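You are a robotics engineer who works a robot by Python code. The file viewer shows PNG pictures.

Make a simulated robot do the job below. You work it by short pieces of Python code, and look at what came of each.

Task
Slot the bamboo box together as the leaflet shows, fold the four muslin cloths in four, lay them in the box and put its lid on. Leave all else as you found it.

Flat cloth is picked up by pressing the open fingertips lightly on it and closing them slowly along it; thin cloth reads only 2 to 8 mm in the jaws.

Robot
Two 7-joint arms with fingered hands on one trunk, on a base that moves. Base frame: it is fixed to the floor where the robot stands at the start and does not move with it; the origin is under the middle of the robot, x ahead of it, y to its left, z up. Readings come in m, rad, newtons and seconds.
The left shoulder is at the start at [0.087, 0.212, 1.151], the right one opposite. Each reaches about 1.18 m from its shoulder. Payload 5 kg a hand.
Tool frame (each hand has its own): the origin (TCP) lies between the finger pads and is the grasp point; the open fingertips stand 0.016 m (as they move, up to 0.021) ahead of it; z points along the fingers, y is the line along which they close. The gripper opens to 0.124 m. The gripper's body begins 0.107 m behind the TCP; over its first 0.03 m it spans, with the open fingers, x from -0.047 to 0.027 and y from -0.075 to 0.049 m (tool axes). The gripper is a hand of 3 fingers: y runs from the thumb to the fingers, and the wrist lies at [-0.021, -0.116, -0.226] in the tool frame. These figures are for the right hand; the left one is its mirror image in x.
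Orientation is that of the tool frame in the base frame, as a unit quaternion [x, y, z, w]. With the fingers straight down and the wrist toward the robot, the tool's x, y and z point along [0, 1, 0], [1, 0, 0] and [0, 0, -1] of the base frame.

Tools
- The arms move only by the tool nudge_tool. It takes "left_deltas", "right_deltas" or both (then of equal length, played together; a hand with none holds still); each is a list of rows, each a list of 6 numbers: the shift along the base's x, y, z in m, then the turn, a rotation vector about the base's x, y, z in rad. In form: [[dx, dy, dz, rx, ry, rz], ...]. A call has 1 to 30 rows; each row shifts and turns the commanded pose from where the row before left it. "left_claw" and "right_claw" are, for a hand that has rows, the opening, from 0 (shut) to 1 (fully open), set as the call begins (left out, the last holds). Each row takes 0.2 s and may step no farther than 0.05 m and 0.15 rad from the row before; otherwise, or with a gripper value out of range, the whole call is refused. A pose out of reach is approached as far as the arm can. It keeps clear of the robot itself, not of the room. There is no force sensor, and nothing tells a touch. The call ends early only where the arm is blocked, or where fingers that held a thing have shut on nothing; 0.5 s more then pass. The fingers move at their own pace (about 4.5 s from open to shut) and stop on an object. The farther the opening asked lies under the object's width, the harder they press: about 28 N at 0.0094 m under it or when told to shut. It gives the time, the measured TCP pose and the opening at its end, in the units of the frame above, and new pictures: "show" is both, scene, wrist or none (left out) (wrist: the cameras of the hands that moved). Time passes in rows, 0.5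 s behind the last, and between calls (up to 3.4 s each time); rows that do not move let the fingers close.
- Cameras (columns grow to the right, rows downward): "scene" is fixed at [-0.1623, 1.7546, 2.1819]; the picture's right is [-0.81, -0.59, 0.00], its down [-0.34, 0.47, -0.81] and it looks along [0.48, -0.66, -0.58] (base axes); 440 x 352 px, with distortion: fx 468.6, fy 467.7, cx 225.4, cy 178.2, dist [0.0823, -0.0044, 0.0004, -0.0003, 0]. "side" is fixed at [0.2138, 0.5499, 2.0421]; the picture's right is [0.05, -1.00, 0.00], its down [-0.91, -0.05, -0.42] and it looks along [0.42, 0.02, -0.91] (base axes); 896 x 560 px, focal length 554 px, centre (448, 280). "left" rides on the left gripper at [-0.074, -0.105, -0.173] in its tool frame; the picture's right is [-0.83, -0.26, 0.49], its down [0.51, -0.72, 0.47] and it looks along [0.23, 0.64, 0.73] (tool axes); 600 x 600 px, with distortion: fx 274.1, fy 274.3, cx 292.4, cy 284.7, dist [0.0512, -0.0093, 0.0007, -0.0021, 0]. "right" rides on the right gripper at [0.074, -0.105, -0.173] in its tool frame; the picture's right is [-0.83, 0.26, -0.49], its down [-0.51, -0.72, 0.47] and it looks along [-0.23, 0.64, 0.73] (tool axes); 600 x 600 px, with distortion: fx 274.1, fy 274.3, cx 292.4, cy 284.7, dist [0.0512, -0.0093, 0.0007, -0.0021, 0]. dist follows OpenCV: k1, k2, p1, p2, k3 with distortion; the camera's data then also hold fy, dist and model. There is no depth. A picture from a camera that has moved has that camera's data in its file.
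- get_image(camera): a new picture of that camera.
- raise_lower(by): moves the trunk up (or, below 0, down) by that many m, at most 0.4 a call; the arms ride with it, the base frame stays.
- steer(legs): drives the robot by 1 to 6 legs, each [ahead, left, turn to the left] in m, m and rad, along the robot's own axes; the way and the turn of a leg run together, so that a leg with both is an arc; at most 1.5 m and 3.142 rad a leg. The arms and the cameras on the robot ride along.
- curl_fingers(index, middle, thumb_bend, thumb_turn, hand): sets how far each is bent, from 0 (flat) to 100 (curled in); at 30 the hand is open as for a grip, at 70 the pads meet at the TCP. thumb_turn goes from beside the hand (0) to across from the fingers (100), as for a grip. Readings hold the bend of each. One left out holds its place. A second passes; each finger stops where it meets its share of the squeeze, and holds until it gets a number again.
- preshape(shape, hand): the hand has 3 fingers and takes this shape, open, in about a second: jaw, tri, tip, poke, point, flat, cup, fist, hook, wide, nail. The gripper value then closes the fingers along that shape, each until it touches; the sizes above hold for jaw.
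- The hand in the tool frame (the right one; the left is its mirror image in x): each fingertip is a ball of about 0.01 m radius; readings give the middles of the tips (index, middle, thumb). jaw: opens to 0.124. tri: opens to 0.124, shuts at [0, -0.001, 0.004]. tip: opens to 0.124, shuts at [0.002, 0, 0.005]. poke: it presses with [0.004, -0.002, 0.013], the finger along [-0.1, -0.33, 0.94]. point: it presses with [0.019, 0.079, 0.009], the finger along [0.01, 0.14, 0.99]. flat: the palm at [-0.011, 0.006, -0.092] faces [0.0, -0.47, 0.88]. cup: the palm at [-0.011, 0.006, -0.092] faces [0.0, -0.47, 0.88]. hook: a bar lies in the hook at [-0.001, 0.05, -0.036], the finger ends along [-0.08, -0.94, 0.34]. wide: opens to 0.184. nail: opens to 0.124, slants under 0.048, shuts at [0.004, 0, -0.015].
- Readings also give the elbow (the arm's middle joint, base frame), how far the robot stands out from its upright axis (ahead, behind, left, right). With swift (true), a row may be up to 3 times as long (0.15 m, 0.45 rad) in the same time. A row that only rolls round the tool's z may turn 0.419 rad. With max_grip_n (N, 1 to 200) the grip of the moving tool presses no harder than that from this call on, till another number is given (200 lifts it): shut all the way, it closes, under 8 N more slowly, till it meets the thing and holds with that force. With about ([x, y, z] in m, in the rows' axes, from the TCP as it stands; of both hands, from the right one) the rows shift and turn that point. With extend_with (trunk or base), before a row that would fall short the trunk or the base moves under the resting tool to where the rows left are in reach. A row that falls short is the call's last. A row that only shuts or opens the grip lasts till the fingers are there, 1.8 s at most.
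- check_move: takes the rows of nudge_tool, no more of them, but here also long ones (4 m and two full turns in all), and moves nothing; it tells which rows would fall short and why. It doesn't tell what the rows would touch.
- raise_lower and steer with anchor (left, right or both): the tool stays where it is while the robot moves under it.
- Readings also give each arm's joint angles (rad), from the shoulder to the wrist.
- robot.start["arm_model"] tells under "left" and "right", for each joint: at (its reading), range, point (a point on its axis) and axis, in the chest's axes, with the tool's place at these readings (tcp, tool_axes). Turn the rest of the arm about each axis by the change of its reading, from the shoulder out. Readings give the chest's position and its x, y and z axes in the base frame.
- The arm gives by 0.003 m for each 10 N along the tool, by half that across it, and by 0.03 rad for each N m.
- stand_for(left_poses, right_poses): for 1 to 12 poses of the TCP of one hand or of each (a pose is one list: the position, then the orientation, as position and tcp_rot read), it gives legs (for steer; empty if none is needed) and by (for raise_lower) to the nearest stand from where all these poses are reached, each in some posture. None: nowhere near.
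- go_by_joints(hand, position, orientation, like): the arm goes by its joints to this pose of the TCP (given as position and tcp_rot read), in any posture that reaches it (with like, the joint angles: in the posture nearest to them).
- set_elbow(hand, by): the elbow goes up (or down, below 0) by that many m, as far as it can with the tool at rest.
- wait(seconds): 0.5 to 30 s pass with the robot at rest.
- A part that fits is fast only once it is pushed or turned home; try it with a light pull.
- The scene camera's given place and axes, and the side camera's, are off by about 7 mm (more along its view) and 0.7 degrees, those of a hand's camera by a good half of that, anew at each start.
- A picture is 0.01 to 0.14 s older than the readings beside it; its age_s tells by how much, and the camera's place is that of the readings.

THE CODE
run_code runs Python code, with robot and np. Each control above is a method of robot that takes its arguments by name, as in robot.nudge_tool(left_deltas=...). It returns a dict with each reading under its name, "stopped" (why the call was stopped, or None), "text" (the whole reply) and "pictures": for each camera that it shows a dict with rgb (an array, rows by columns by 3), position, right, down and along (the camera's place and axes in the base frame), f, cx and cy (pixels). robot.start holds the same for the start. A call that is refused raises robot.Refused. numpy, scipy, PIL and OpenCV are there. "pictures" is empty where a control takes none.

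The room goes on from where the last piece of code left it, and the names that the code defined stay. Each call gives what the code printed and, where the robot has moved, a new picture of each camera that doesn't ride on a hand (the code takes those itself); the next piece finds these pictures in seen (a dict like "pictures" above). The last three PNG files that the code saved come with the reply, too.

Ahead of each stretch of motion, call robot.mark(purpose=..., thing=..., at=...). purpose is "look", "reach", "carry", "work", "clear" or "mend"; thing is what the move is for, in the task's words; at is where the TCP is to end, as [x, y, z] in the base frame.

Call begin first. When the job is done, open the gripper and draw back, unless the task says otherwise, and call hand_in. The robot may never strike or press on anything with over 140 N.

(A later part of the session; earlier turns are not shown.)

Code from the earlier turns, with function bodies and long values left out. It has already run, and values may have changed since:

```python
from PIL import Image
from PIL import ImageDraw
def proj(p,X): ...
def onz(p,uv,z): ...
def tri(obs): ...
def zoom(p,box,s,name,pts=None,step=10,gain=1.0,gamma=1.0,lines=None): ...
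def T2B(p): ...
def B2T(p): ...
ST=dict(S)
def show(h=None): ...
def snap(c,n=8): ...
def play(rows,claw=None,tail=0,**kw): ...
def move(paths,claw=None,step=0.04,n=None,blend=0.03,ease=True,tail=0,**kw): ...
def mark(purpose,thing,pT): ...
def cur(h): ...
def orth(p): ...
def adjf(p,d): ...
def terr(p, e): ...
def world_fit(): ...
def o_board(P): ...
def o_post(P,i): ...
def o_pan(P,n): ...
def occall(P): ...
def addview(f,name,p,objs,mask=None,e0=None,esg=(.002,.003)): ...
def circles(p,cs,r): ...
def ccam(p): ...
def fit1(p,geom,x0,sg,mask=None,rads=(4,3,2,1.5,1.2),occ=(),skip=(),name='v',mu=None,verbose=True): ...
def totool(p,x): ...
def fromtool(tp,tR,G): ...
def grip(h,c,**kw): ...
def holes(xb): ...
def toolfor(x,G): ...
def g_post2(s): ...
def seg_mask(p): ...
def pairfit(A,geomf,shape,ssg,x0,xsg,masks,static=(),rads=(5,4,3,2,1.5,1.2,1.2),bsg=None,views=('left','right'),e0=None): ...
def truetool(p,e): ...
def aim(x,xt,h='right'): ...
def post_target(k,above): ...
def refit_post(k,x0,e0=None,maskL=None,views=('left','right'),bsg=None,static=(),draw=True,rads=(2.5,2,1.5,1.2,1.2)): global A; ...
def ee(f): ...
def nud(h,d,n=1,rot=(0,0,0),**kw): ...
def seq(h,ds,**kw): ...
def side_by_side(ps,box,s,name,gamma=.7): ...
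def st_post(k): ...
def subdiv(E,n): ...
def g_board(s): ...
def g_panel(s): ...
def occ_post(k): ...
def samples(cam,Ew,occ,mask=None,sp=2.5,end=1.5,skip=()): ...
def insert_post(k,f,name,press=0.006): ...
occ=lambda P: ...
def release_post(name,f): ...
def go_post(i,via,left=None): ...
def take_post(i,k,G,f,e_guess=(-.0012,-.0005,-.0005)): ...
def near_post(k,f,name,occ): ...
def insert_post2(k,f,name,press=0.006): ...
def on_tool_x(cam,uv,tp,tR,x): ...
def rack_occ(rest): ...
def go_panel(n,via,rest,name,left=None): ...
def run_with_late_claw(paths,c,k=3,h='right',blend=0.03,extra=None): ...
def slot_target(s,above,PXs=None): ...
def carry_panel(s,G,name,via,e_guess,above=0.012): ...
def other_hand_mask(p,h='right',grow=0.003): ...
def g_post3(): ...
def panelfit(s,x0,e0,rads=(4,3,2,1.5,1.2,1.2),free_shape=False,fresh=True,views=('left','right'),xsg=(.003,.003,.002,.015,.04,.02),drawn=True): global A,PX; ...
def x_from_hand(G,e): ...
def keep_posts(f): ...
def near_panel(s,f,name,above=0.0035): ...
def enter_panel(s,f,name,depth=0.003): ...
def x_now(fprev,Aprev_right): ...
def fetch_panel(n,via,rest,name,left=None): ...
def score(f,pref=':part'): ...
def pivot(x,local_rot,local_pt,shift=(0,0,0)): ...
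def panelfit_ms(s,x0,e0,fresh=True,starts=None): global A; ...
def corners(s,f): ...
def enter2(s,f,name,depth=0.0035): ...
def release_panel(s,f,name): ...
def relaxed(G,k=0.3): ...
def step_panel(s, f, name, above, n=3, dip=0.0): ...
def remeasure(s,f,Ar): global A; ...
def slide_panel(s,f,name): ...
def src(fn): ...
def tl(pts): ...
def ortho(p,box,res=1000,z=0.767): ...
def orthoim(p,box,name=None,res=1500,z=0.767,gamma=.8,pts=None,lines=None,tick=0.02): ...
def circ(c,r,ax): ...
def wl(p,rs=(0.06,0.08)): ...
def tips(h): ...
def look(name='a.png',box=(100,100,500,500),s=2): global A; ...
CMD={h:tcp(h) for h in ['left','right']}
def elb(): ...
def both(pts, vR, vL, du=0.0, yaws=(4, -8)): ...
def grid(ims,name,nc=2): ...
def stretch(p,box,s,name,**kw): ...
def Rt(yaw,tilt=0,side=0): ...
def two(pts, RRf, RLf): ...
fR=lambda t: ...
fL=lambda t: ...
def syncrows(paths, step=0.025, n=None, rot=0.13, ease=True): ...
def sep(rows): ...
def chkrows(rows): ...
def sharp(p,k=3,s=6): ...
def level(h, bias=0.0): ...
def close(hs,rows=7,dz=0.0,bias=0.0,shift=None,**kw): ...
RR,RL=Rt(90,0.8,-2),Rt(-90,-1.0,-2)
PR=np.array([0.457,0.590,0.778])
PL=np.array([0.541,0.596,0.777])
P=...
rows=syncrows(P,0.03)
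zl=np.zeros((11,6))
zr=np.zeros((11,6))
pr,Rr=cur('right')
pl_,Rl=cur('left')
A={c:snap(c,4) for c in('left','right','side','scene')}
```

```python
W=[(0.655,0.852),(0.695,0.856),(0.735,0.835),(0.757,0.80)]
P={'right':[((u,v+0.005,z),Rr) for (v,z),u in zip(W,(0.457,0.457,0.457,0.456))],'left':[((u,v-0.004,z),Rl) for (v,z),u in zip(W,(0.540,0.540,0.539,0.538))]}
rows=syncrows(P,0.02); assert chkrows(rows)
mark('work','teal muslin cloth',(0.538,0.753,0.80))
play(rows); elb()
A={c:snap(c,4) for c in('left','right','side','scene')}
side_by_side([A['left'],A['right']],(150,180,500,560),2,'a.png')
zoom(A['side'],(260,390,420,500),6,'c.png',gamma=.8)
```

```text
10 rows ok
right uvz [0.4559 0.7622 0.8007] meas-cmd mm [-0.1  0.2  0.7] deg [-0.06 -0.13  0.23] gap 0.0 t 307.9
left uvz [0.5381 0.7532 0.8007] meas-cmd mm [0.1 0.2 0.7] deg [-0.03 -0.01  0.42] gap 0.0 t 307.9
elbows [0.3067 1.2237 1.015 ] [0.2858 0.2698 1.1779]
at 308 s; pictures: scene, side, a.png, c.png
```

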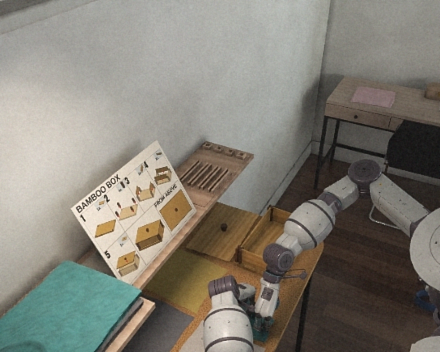

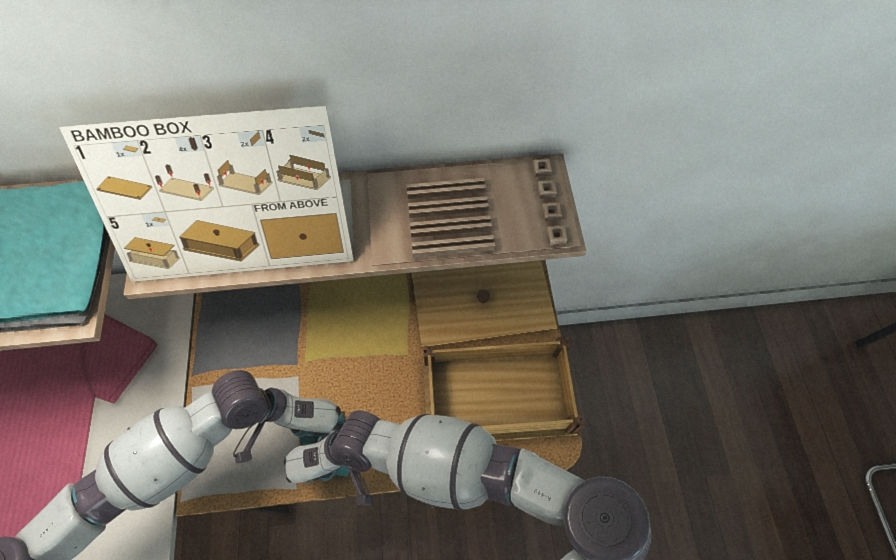

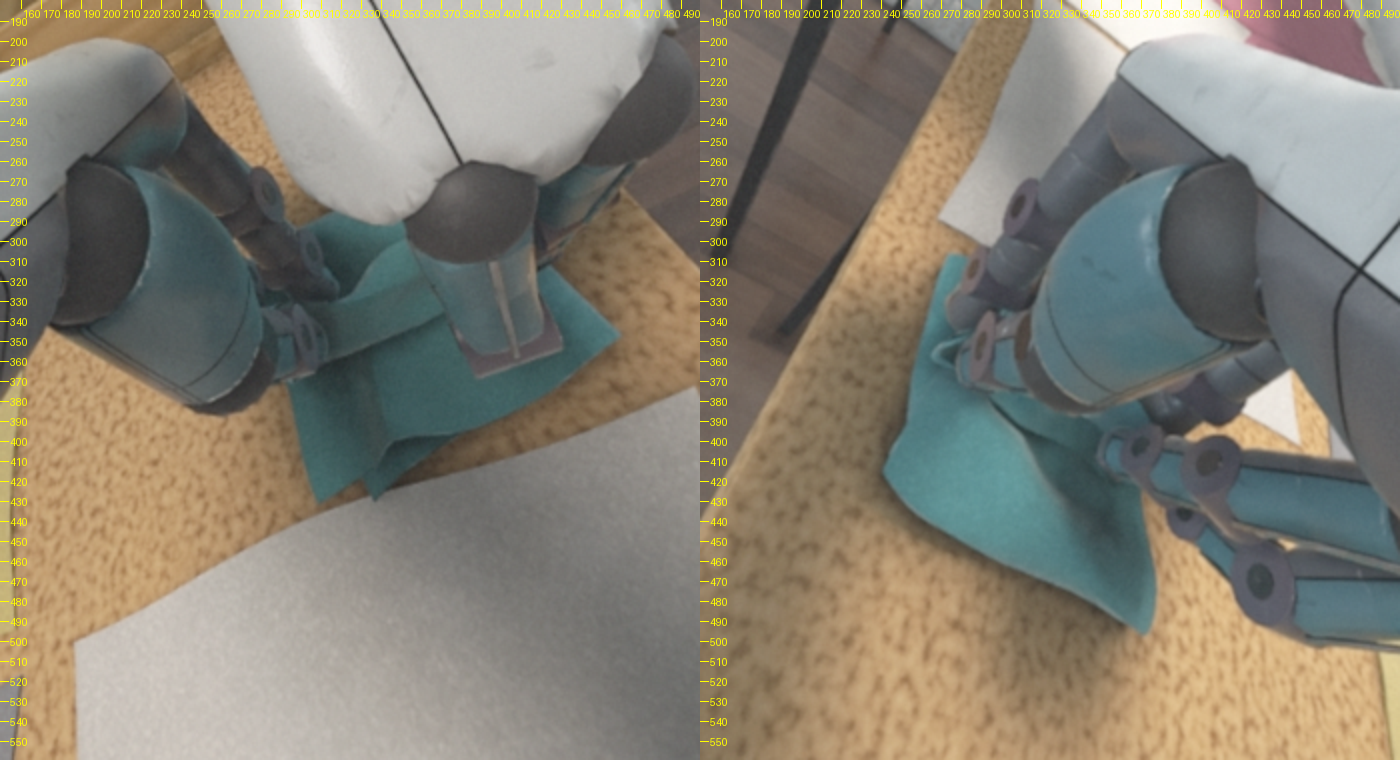

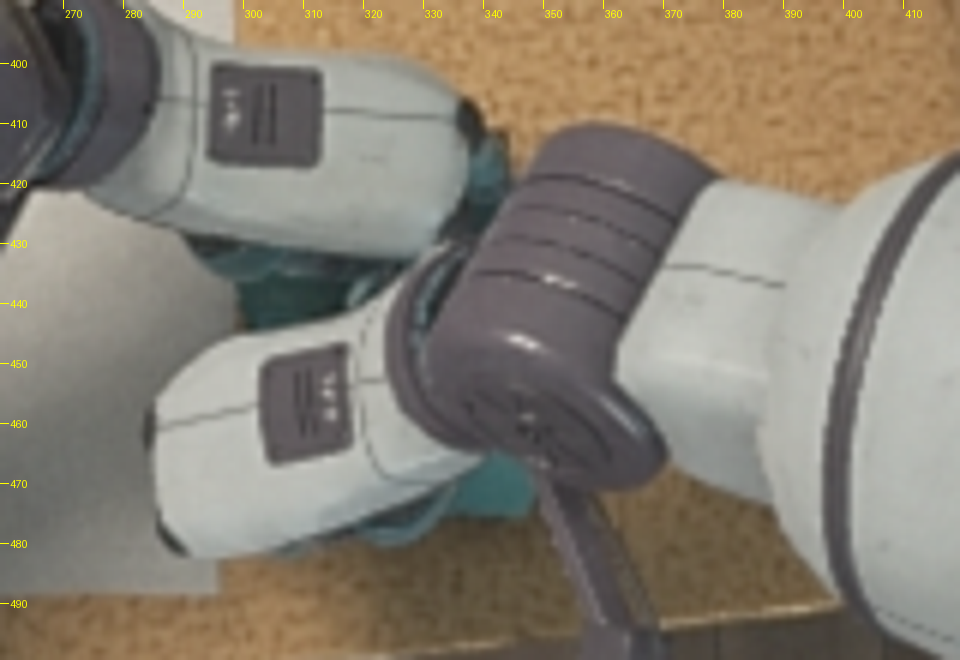

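```python
pr,_=cur('right'); pl_,_=cur('left')
RR2,RL2=Rt(90,10,-2),Rt(-90,-10,-2)
mark('work','teal muslin cloth',pl_+[0,.06,-.009])
play(syncrows({'right':[(pr+[0,.004,-.0095],RR2)],'left':[(pl_+[0,.004,-.0095],RL2)]},n=2))
for h in('left','right'): print(h,tips(h).round(4).tolist())
pr,_=cur('right'); pl_,_=cur('left')
rows=syncrows({'right':[(pr+[0,.062,.002],RR2)],'left':[(pl_+[0,.066,.0025],RL2)]},n=8,ease=False)
play(rows,claw={'left':0.03/.124,'right':0.03/.124})
for h in('left','right'): print(h,tips(h).round(4).tolist())
A={c:snap(c,4) for c in('left','right','side','scene')}
side_by_side([A['left'],A['right']],(150,180,500,560),2,'a.png')
```

```text
right uvz [0.4564 0.7651 0.792 ] meas-cmd mm [ 0.4 -0.9  1.5] deg [-0.27 -0.06  0.06] gap 0.0 t 308.8
left uvz [0.5377 0.7572 0.7926] meas-cmd mm [-0.3  0.2  2.1] deg [-0.06 -0.05  0.18] gap 0.0 t 308.8
left [[0.5242, 0.7512, 0.7861], [0.5525, 0.7559, 0.7887], [0.5369, 0.7687, 0.7916]]
right [[0.4465, 0.7692, 0.7875], [0.4718, 0.7696, 0.7891], [0.4582, 0.754, 0.7848]]
right uvz [0.4564 0.8289 0.7922] meas-cmd mm [ 0.4  0.9 -0.3] deg [-0.27 -0.06  0.06] gap 0.0301 t 310.8
left uvz [0.5386 0.823  0.7944] meas-cmd mm [ 0.6 -0.   1.4] deg [-0.18 -0.15  0.17] gap 0.0304 t 310.8
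left [[0.5305, 0.7991, 0.7858], [0.5538, 0.7994, 0.7853], [0.5378, 0.8486, 0.7947]]
right [[0.449, 0.8545, 0.7909], [0.4715, 0.8543, 0.7919], [0.4572, 0.8038, 0.784]]
at 311 s; pictures: scene, side, a.png
```

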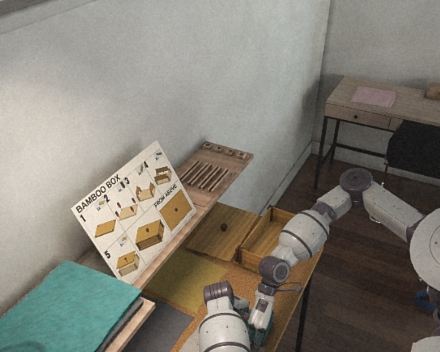

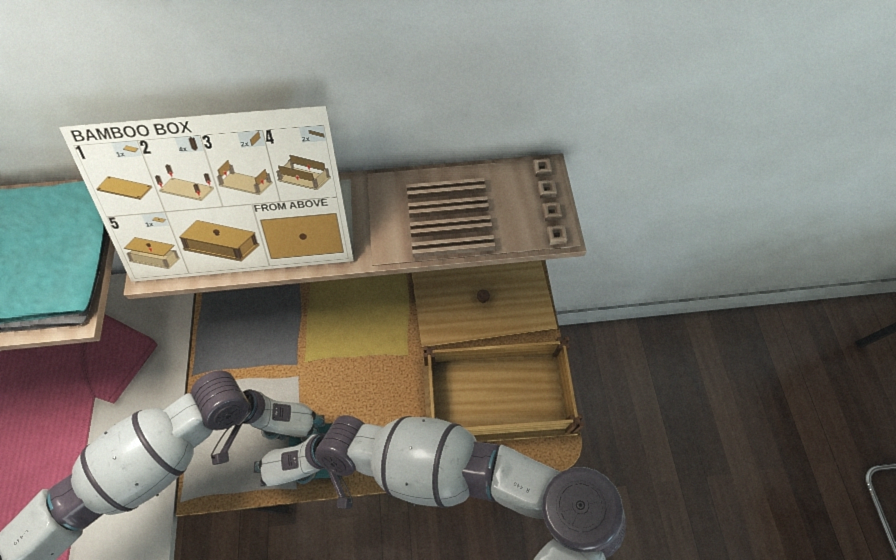

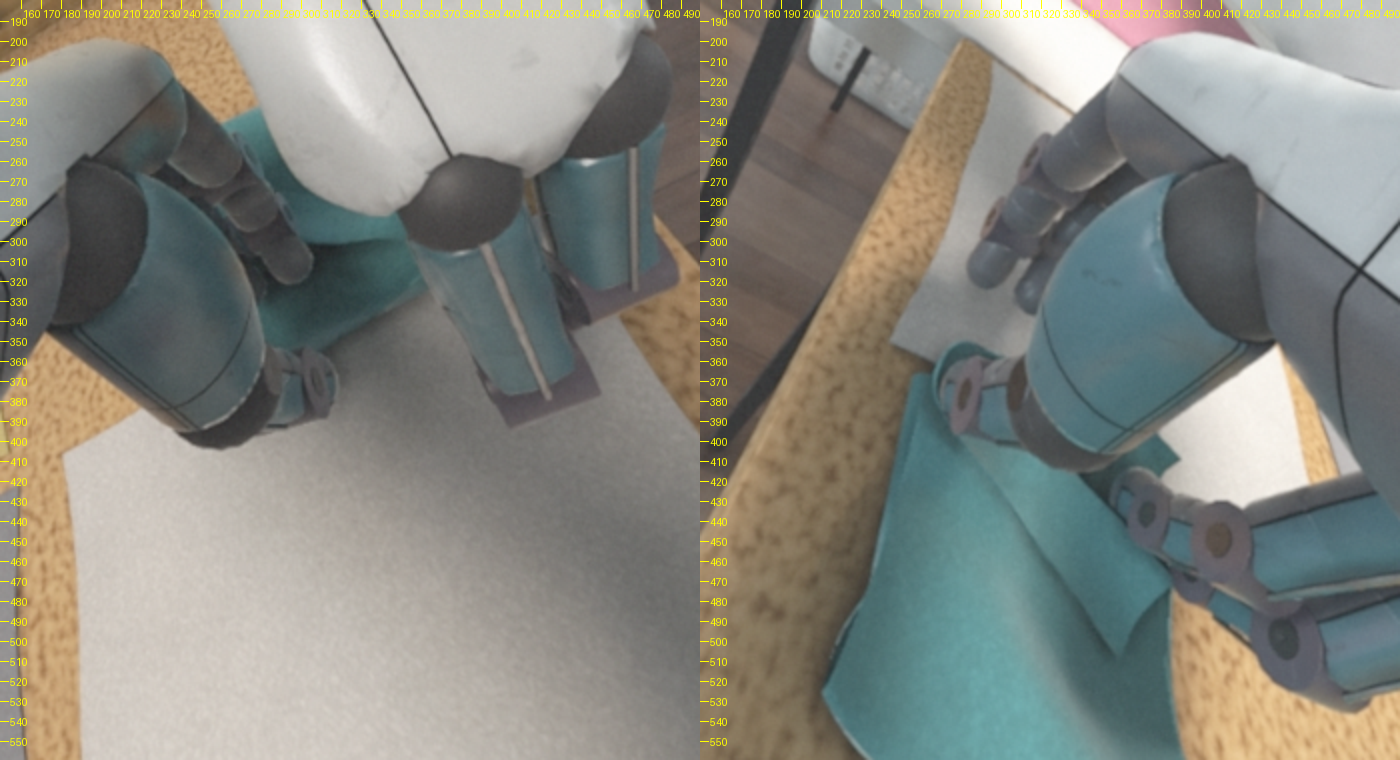

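```python
pr,Rr=cur('right'); pl_,Rl=cur('left')
P={'right':[(pr+[0,0.005,.03],Rr),((0.45,0.70,0.90),Rt(45))],'left':[(pl_+[0,0.005,.03],Rl),((0.56,0.92,0.885),Rt(-55))]}
rows=syncrows(P,0.035); assert chkrows(rows)
mark('clear','teal muslin cloth',(0.45,0.70,0.90))
play(rows); elb()
A={c:snap(c,12) for c in('left','right','side')}
side_by_side([sharp(A['left'],2),sharp(A['right'],2)],(150,120,500,470),2,'a.png')
grid([orthoim(sharp(A[c],2),(0.40,0.60,0.64,0.86),res=3000,z=0.774) for c in('left','right')],'c.png')
```

```text
9 rows ok
right uvz [0.4501 0.7    0.9002] meas-cmd mm [0.1 0.  0.2] deg [0.15 0.05 0.27] gap 0.0301 t 313.6
left uvz [0.5603 0.9201 0.8857] meas-cmd mm [0.3 0.1 0.7] deg [-0.2  -0.16  0.11] gap 0.0304 t 313.6
elbows [0.2133 1.3542 1.077 ] [0.217  0.2142 1.2591]
at 314 s; pictures: scene, side, a.png, c.png
```

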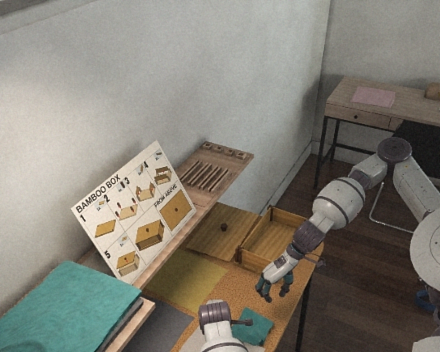

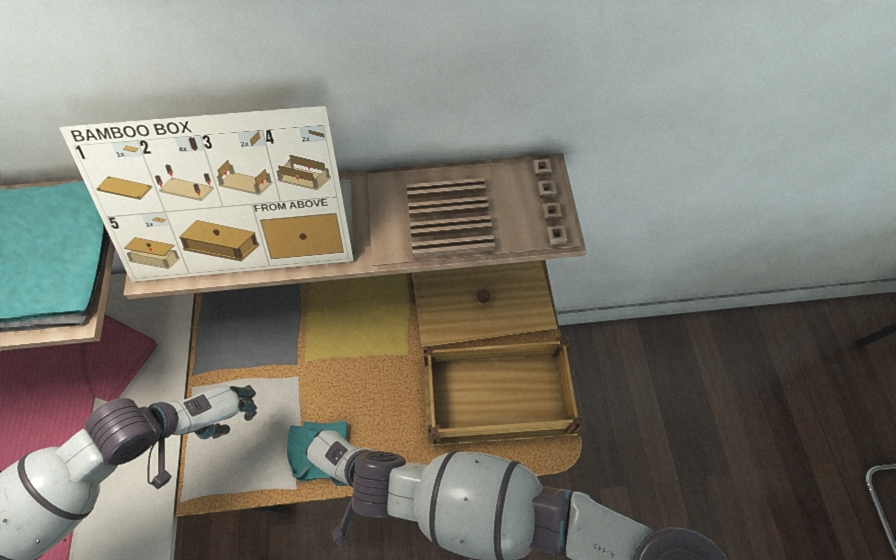

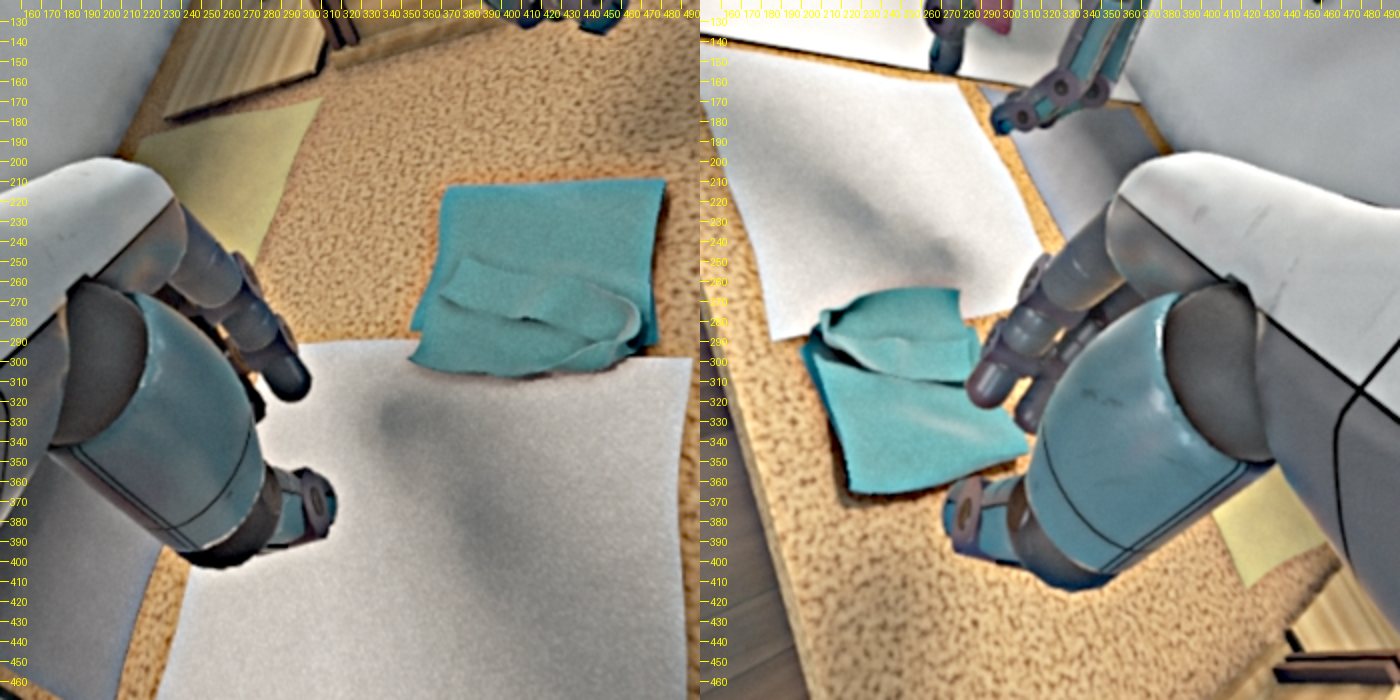

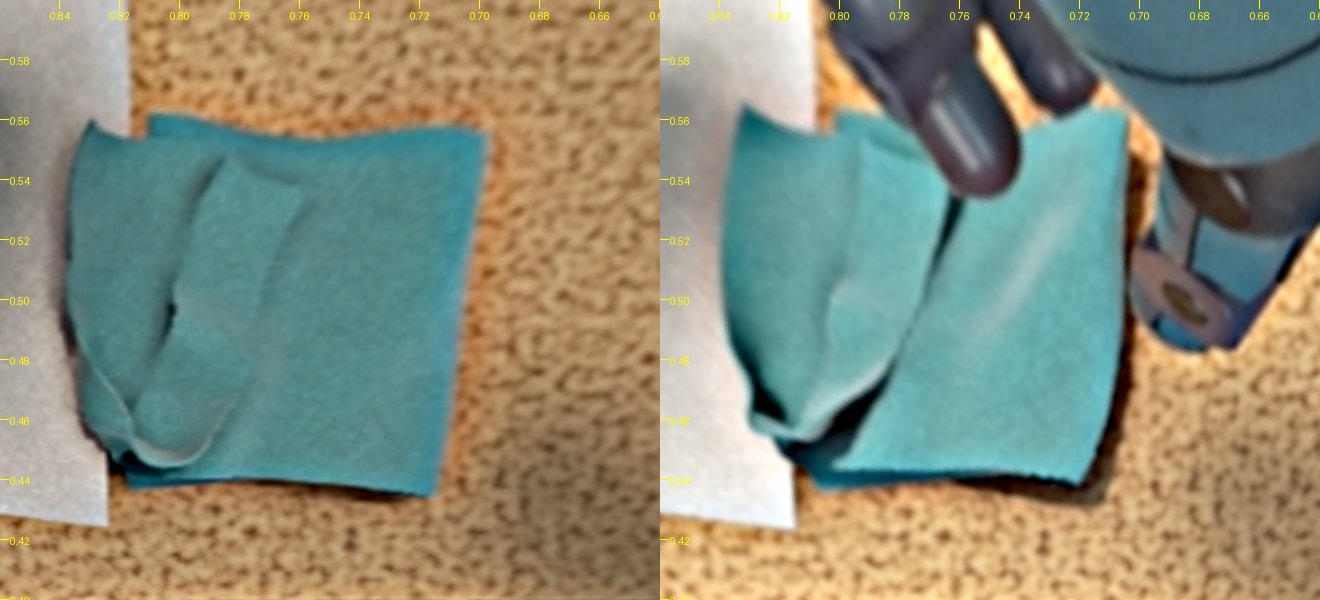

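```python
def by_fingers(h,pT,R):
    # TCP place that puts the middle of the two fingertips at pT
    t=np.array(ST[h+'_fingertips'])[:2].mean(0); return np.array(pT)-B2T(R@t)
R3=Rt(75,-20); F0=np.array([0.522,0.772,0.7845]); d=np.array([0.2,0.98,0])
a=by_fingers('right',F0,R3)
mark('work','teal muslin cloth',a+d*0.048)
move({'right':[(a+[0,0,.03],R3),(a,R3)]},step=0.03,blend=0.015)
print(tips('right').round(4).tolist()); B0=snap('left',3)
move({'right':[(a+d*0.048+[0,0,-.001],R3),(a+d*0.05+[0,0,.04],R3)]},step=0.012,blend=0.006)
A={c:snap(c,8) for c in('left','right')}
side_by_side([B0,A['left']],(300,120,520,340),4,'a.png')
```

```text
right uvz [0.514  0.7528 0.7978] meas-cmd mm [ 1.2  0.8 -0.1] deg [ 0.04 -0.06  0.22] gap 0.0301 t 316.1
[[0.5122, 0.7757, 0.7843], [0.534, 0.77, 0.7845], [0.508, 0.7276, 0.803]]
right uvz [0.5236 0.8013 0.8385] meas-cmd mm [0.8 0.3 0.6] deg [ 0.04 -0.08  0.11] gap 0.0301 t 318.4
at 318 s; pictures: scene, side, a.png
```

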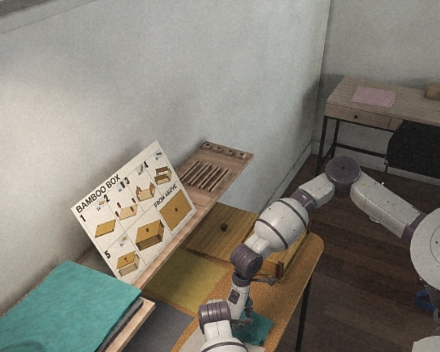

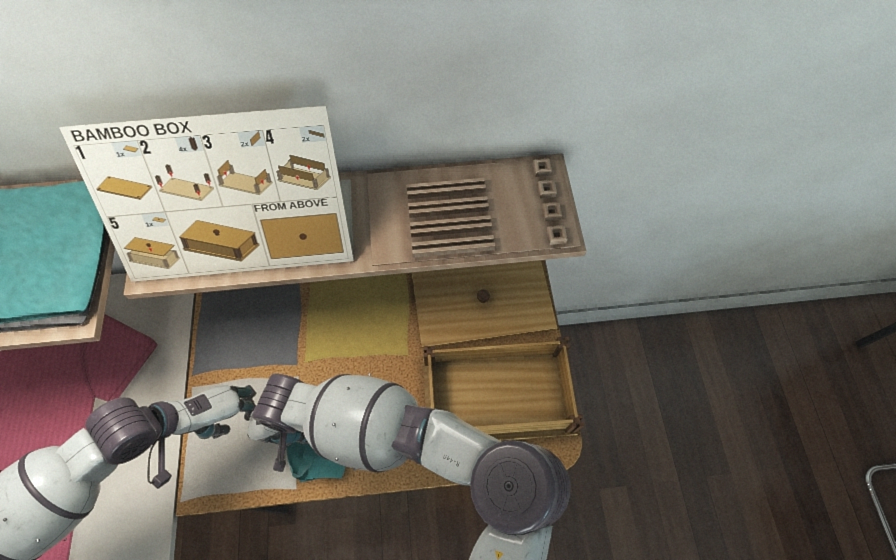

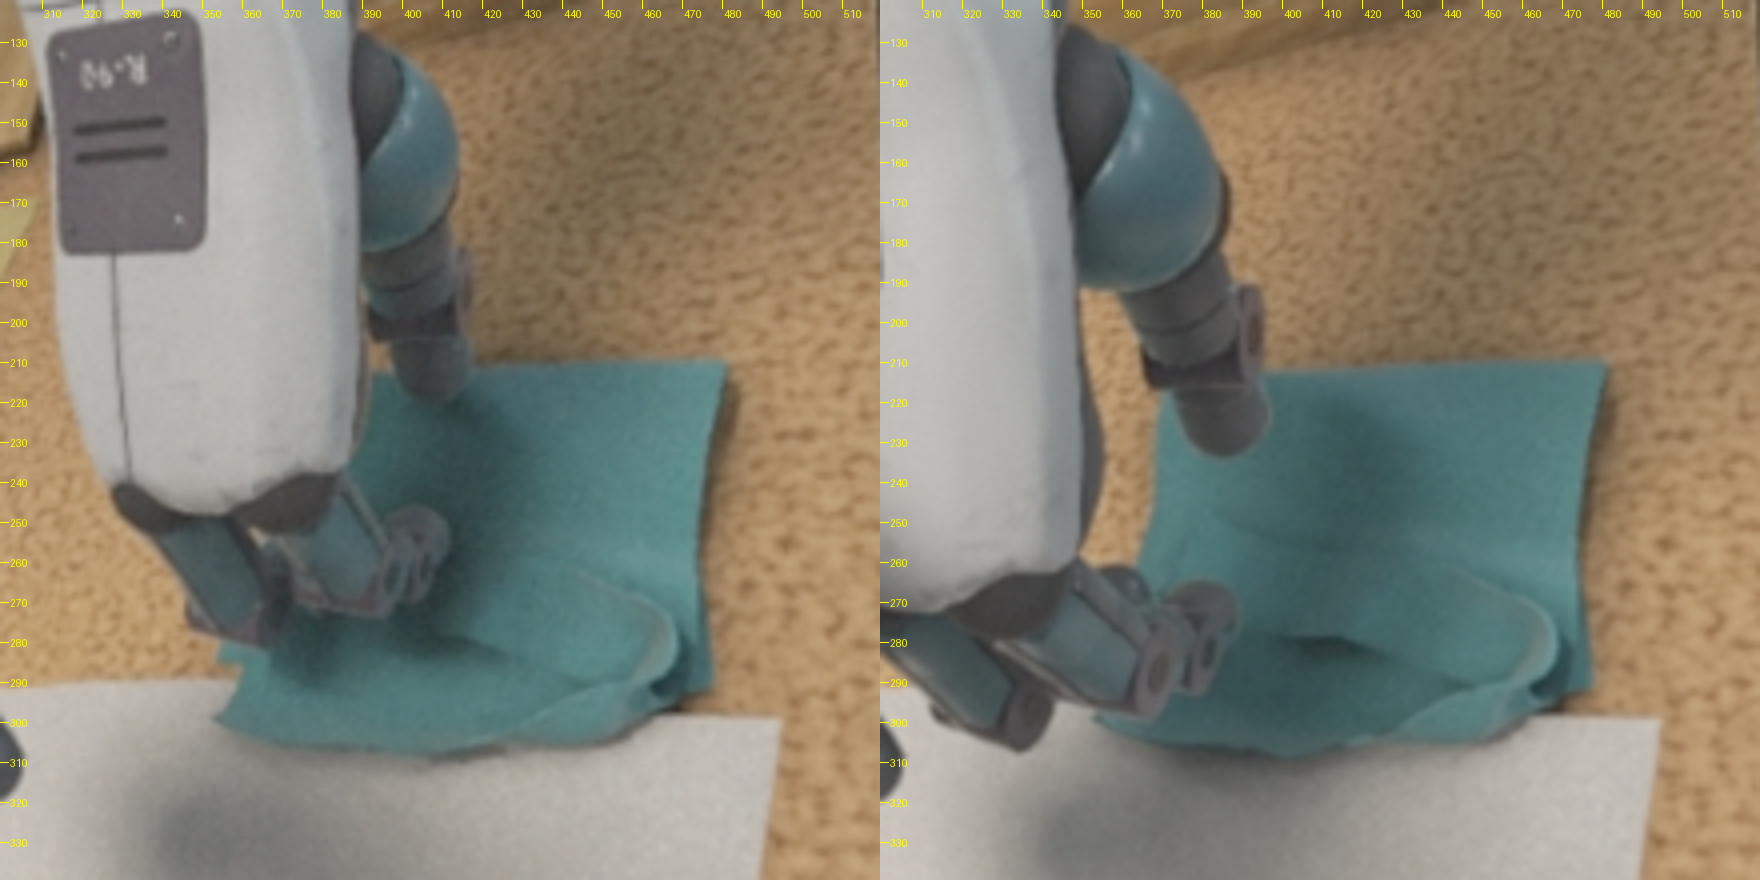

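```python
show()
```

```text
left uvz [0.5602 0.9196 0.8861] gap 0.0304 q [ 1.87  0.94 -1.31  1.88  1.46 -1.01 -0.05] bend [60.0, 60.0, 61.0, 100.0]
right uvz [0.5236 0.8013 0.8385] gap 0.0301 q [ 2.38  0.42 -2.03  1.7   1.8  -0.9  -0.15] bend [60.0, 60.0, 60.0, 100.0]
t 318.4 stopped None base [-0.2996, 0.742, 0.154] chest [-0.2298, 0.7509, 1.1646]
at 318 s; pictures: none, as the robot has not moved
```

```python
ps=snap('side'); pl=snap('left'); pr=snap('right'); pc=snap('scene')
im=Image.fromarray(ps['rgb'].astype(np.uint8)).resize((1792,1120),Image.BICUBIC); im.save('side.png')
grid([Image.fromarray(p['rgb'].astype(np.uint8)).resize((900,900),Image.BICUBIC) for p in (pl,pr)],'hands.png')
grid([orthoim(p,(0.40,0.80,0.55,1.10),res=1600) for p in (pl,pr)],'orth.png')
```

```text
at 318 s; pictures: side.png, hands.png, orth.png
```

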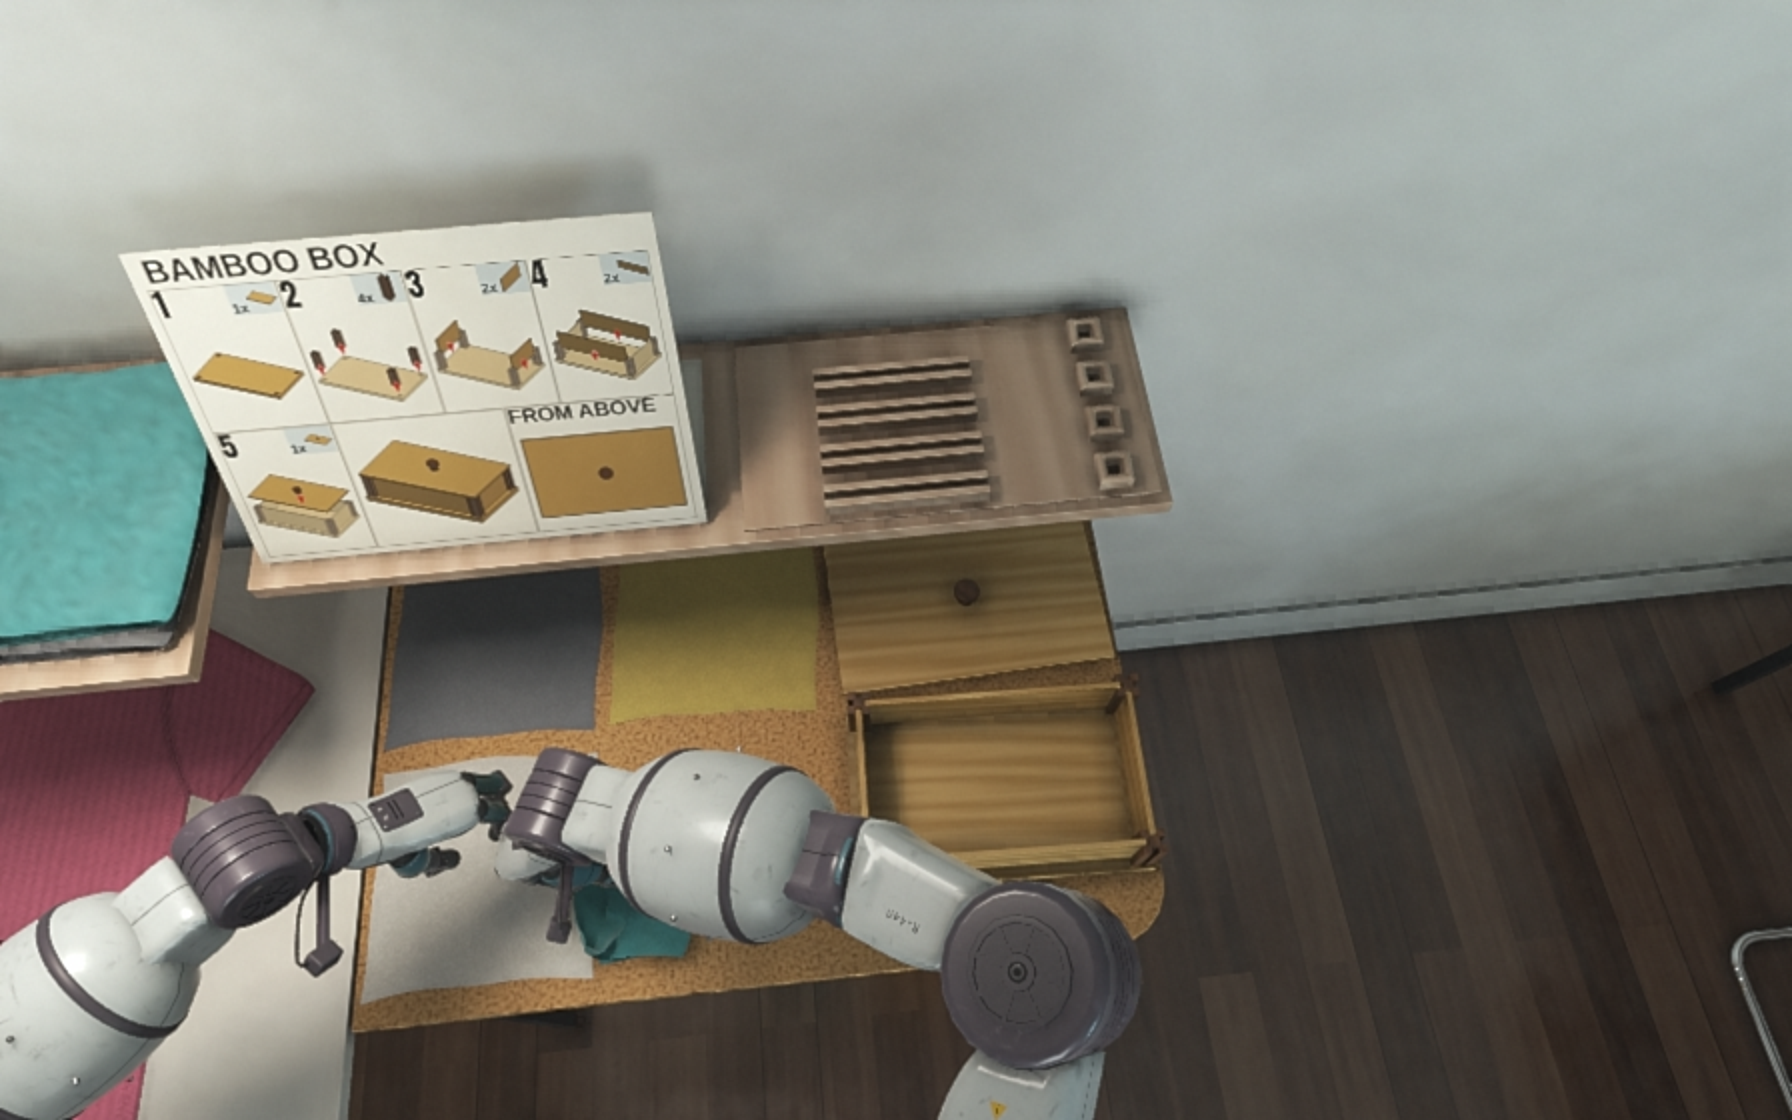

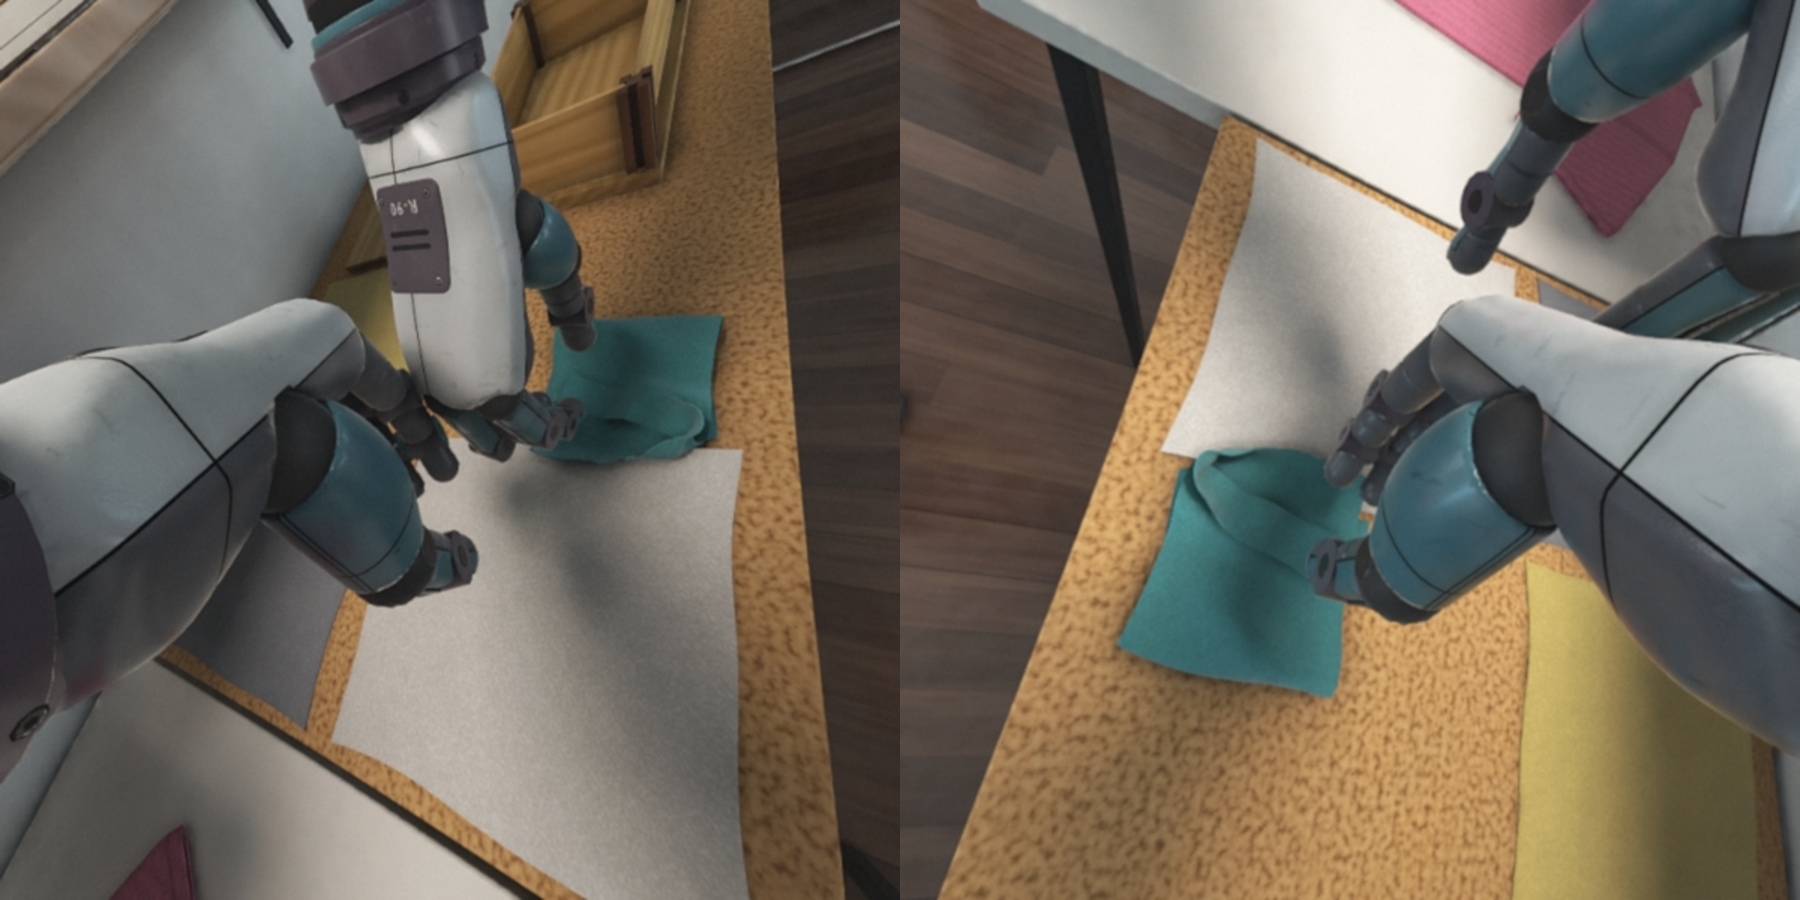

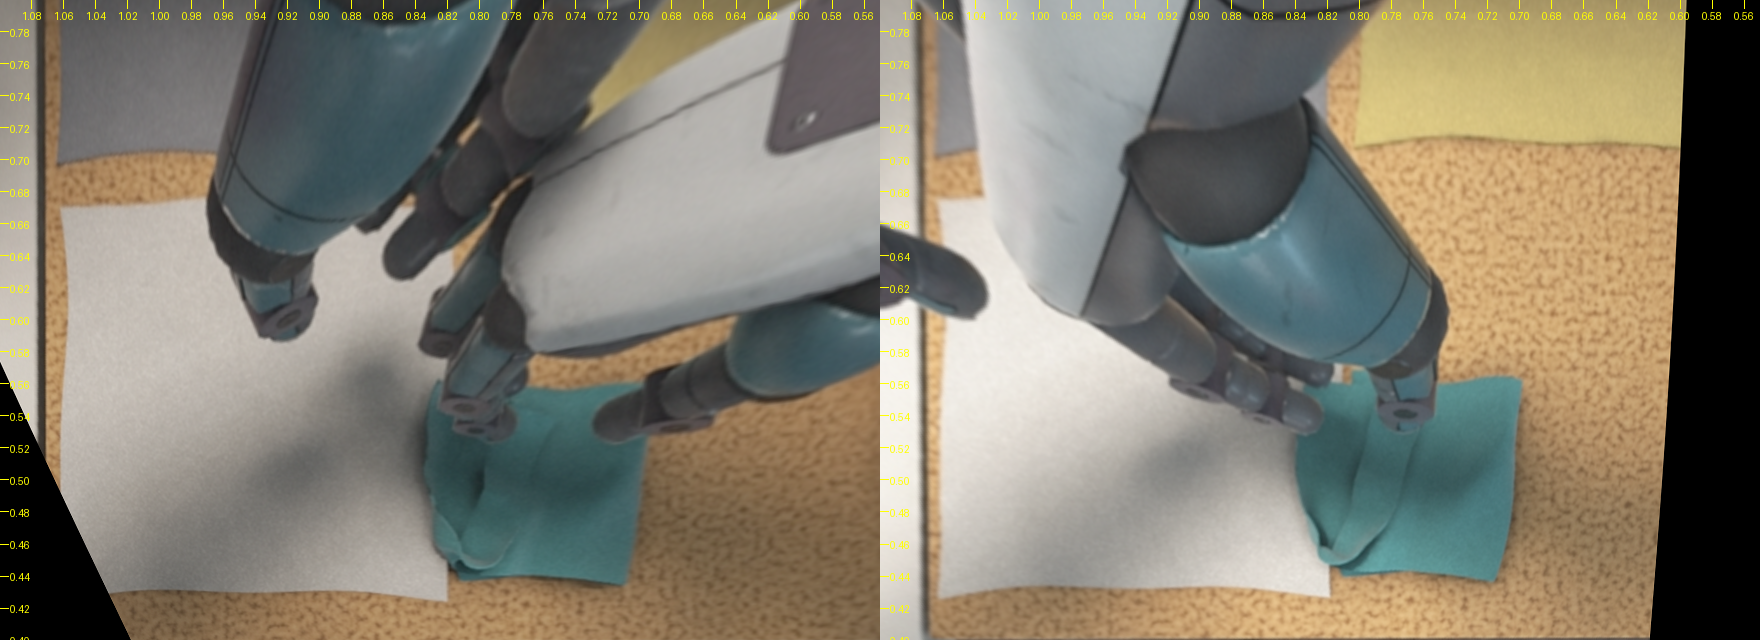

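```python
def crop(p,box,k=5,gamma=.8,pts=None):
    x0,y0,x1,y1=box
    a=(p['rgb'][y0:y1,x0:x1].astype(np.float32)/255)**gamma
    im=Image.fromarray((a*255).astype(np.uint8)).resize(((x1-x0)*k,(y1-y0)*k),Image.BICUBIC); d=ImageDraw.Draw(im)
    for x in range(-(-x0//20)*20,x1,20): X=(x-x0+.5)*k; d.line([X,0,X,8],fill=(255,255,0)); d.text((X-8,10),str(x),fill=(255,255,0))
    for y in range(-(-y0//20)*20,y1,20): Y=(y-y0+.5)*k; d.line([0,Y,8,Y],fill=(255,255,0)); d.text((10,Y-5),str(y),fill=(255,255,0))
    for q in (pts if pts is not None else []):
        x,y=proj(ccam(p),T2B(q)[None])[0]; X=(x-x0+.5)*k; Y=(y-y0+.5)*k; d.line([X-5,Y,X+5,Y],fill=(255,0,0)); d.line([X,Y-5,X,Y+5],fill=(255,0,0))
    return im
grid([crop(pl,(330,170,510,350)),crop(pr,(135,290,315,470))],'z.png')
```

```text
at 318 s; pictures: z.png
```

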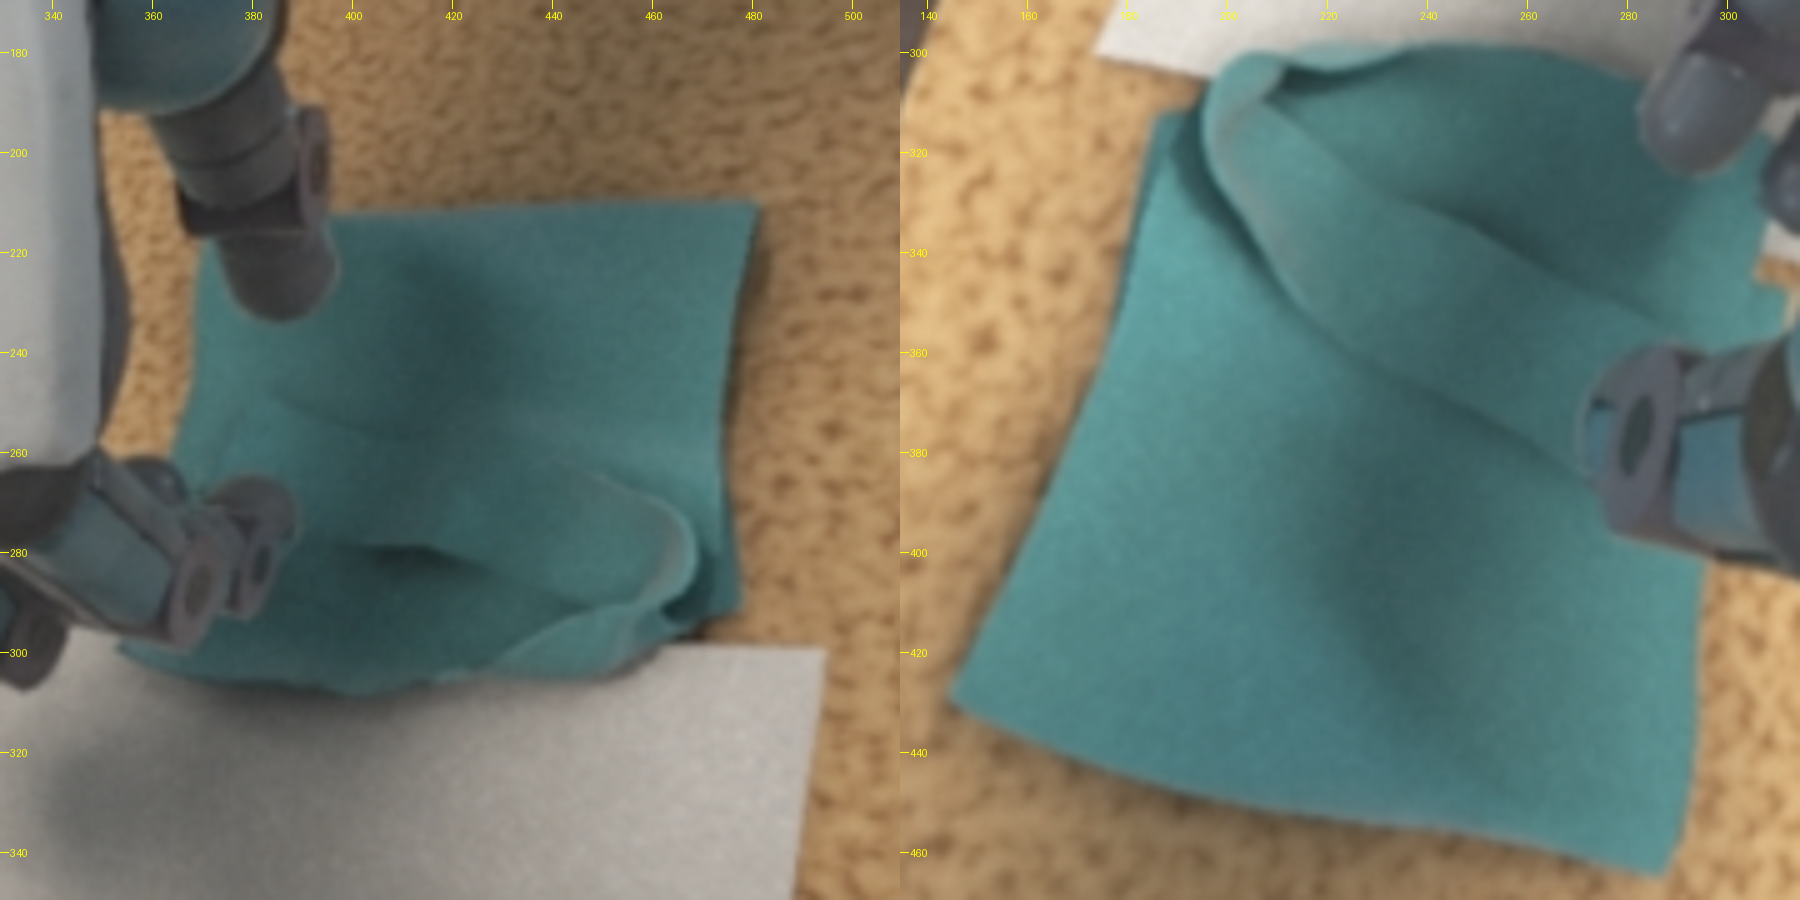

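```python
def T3(obs):
    X,e=tri([(ccam(p),np.array(uv,float)) for p,uv in obs]); return B2T(X).round(4),e
print('near right',T3([(pl,(481.5,210)),(pr,(144,429))]))
print('base near left',T3([(pl,(478,291.5)),(pr,(185.5,313))]))
print('white near right',T3([(pl,(494.5,299.5)),(pr,(173,300))]))
for z in (0.772,0.777,0.782):
    print(z,[B2T(onz(ccam(pr),np.array([uv],float),z)[0]).round(3).tolist() for uv in [(144,429),(170,442),(210,452),(250,457),(287,464)]])
    print(z,[B2T(onz(ccam(pl),np.array([uv],float),z)[0]).round(3).tolist() for uv in [(481,210),(450,209.5),(420,211.5),(397,212.5)]])
show(); elb()
```

```text
near right (array([0.4357, 0.7195, 0.7783]), [array([-1.4,  0.2]), array([-1.8, -0.1])])
base near left (array([0.4384, 0.8109, 0.7634]), [array([-1.7, -0. ]), array([-1.6, -0.4])])
white near right (array([0.4254, 0.8196, 0.7641]), [array([-1.5, -0. ]), array([-1.3, -0.3])])
0.772 [[0.437, 0.718, 0.772], [0.458, 0.711, 0.772], [0.49, 0.706, 0.772], [0.525, 0.704, 0.772], [0.56, 0.701, 0.772]]
0.772 [[0.435, 0.714, 0.772], [0.464, 0.707, 0.772], [0.496, 0.704, 0.772], [0.524, 0.701, 0.772]]
0.777 [[0.437, 0.719, 0.777], [0.458, 0.712, 0.777], [0.489, 0.707, 0.777], [0.523, 0.706, 0.777], [0.558, 0.703, 0.777]]
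0.777 [[0.435, 0.718, 0.777], [0.464, 0.712, 0.777], [0.495, 0.709, 0.777], [0.523, 0.705, 0.777]]
0.782 [[0.437, 0.72, 0.782], [0.457, 0.713, 0.782], [0.488, 0.709, 0.782], [0.522, 0.707, 0.782], [0.556, 0.704, 0.782]]
0.782 [[0.435, 0.723, 0.782], [0.463, 0.716, 0.782], [0.494, 0.713, 0.782], [0.521, 0.71, 0.782]]
left uvz [0.5602 0.9196 0.8861] gap 0.0304 q [ 1.87  0.94 -1.31  1.88  1.46 -1.01 -0.05] bend [60.0, 60.0, 61.0, 100.0]
right uvz [0.5236 0.8013 0.8385] gap 0.0301 q [ 2.38  0.42 -2.03  1.7   1.8  -0.9  -0.15] bend [60.0, 60.0, 60.0, 100.0]
t 318.4 stopped None base [-0.2996, 0.742, 0.154] chest [-0.2298, 0.7509, 1.1646]
elbows [0.2141 1.3541 1.0792] [0.3476 0.3956 1.246 ]
at 318 s; pictures: none, as the robot has not moved
```

```python
CMD={h:CMD[h] for h in CMD}
RR=Rt(84,2.0,-2); RL=Rt(-94,-2.2,-2)
paths={'right':[((0.478,0.757,0.835),Rt(82,-6,-1)),((0.457,0.731,0.815),RR),((0.456,0.729,0.797),RR),((0.456,0.729,0.7785),RR)],
       'left':[((0.560,0.870,0.872),Rt(-70)),((0.548,0.765,0.835),Rt(-90,-1,-2)),((0.540,0.7205,0.797),RL),((0.540,0.720,0.7775),RL)]}
rows=syncrows(paths,step=0.03)
print(sep(rows).round(3)); 
if chkrows(rows):
    mark('mend','teal muslin cloth',(0.456,0.729,0.7785))
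    play(rows,claw={'right':0.042/0.124,'left':0.041/0.124})
    print(tips('right').round(4),tips('left').round(4)); elb()
    pl=snap('left'); pr=snap('right')
    grid([Image.fromarray(p['rgb'].astype(np.uint8)).resize((900,900),Image.BICUBIC) for p in (pl,pr)],'hands.png')
```

```text
[0.137 0.143 0.146 0.137 0.126 0.114 0.102 0.091 0.085 0.084 0.084]
11 rows ok
right uvz [0.4563 0.7301 0.7803] meas-cmd mm [0.3 1.1 1.8] deg [ 0.   -0.01  0.27] gap 0.0409 t 321.1
left uvz [0.54   0.7199 0.7799] meas-cmd mm [ 0.  -0.1  2.4] deg [ 0.17 -0.17  0.03] gap 0.0391 t 321.1
[[0.451  0.7619 0.776 ]
 [0.4752 0.7593 0.777 ]
 [0.4535 0.6992 0.7743]] [[0.53   0.691  0.7738]
 [0.5537 0.6893 0.7732]
 [0.5419 0.7509 0.7773]]
elbows [0.3253 1.1882 1.013 ] [0.262  0.241  1.1599]
at 321 s; pictures: scene, side, hands.png
```

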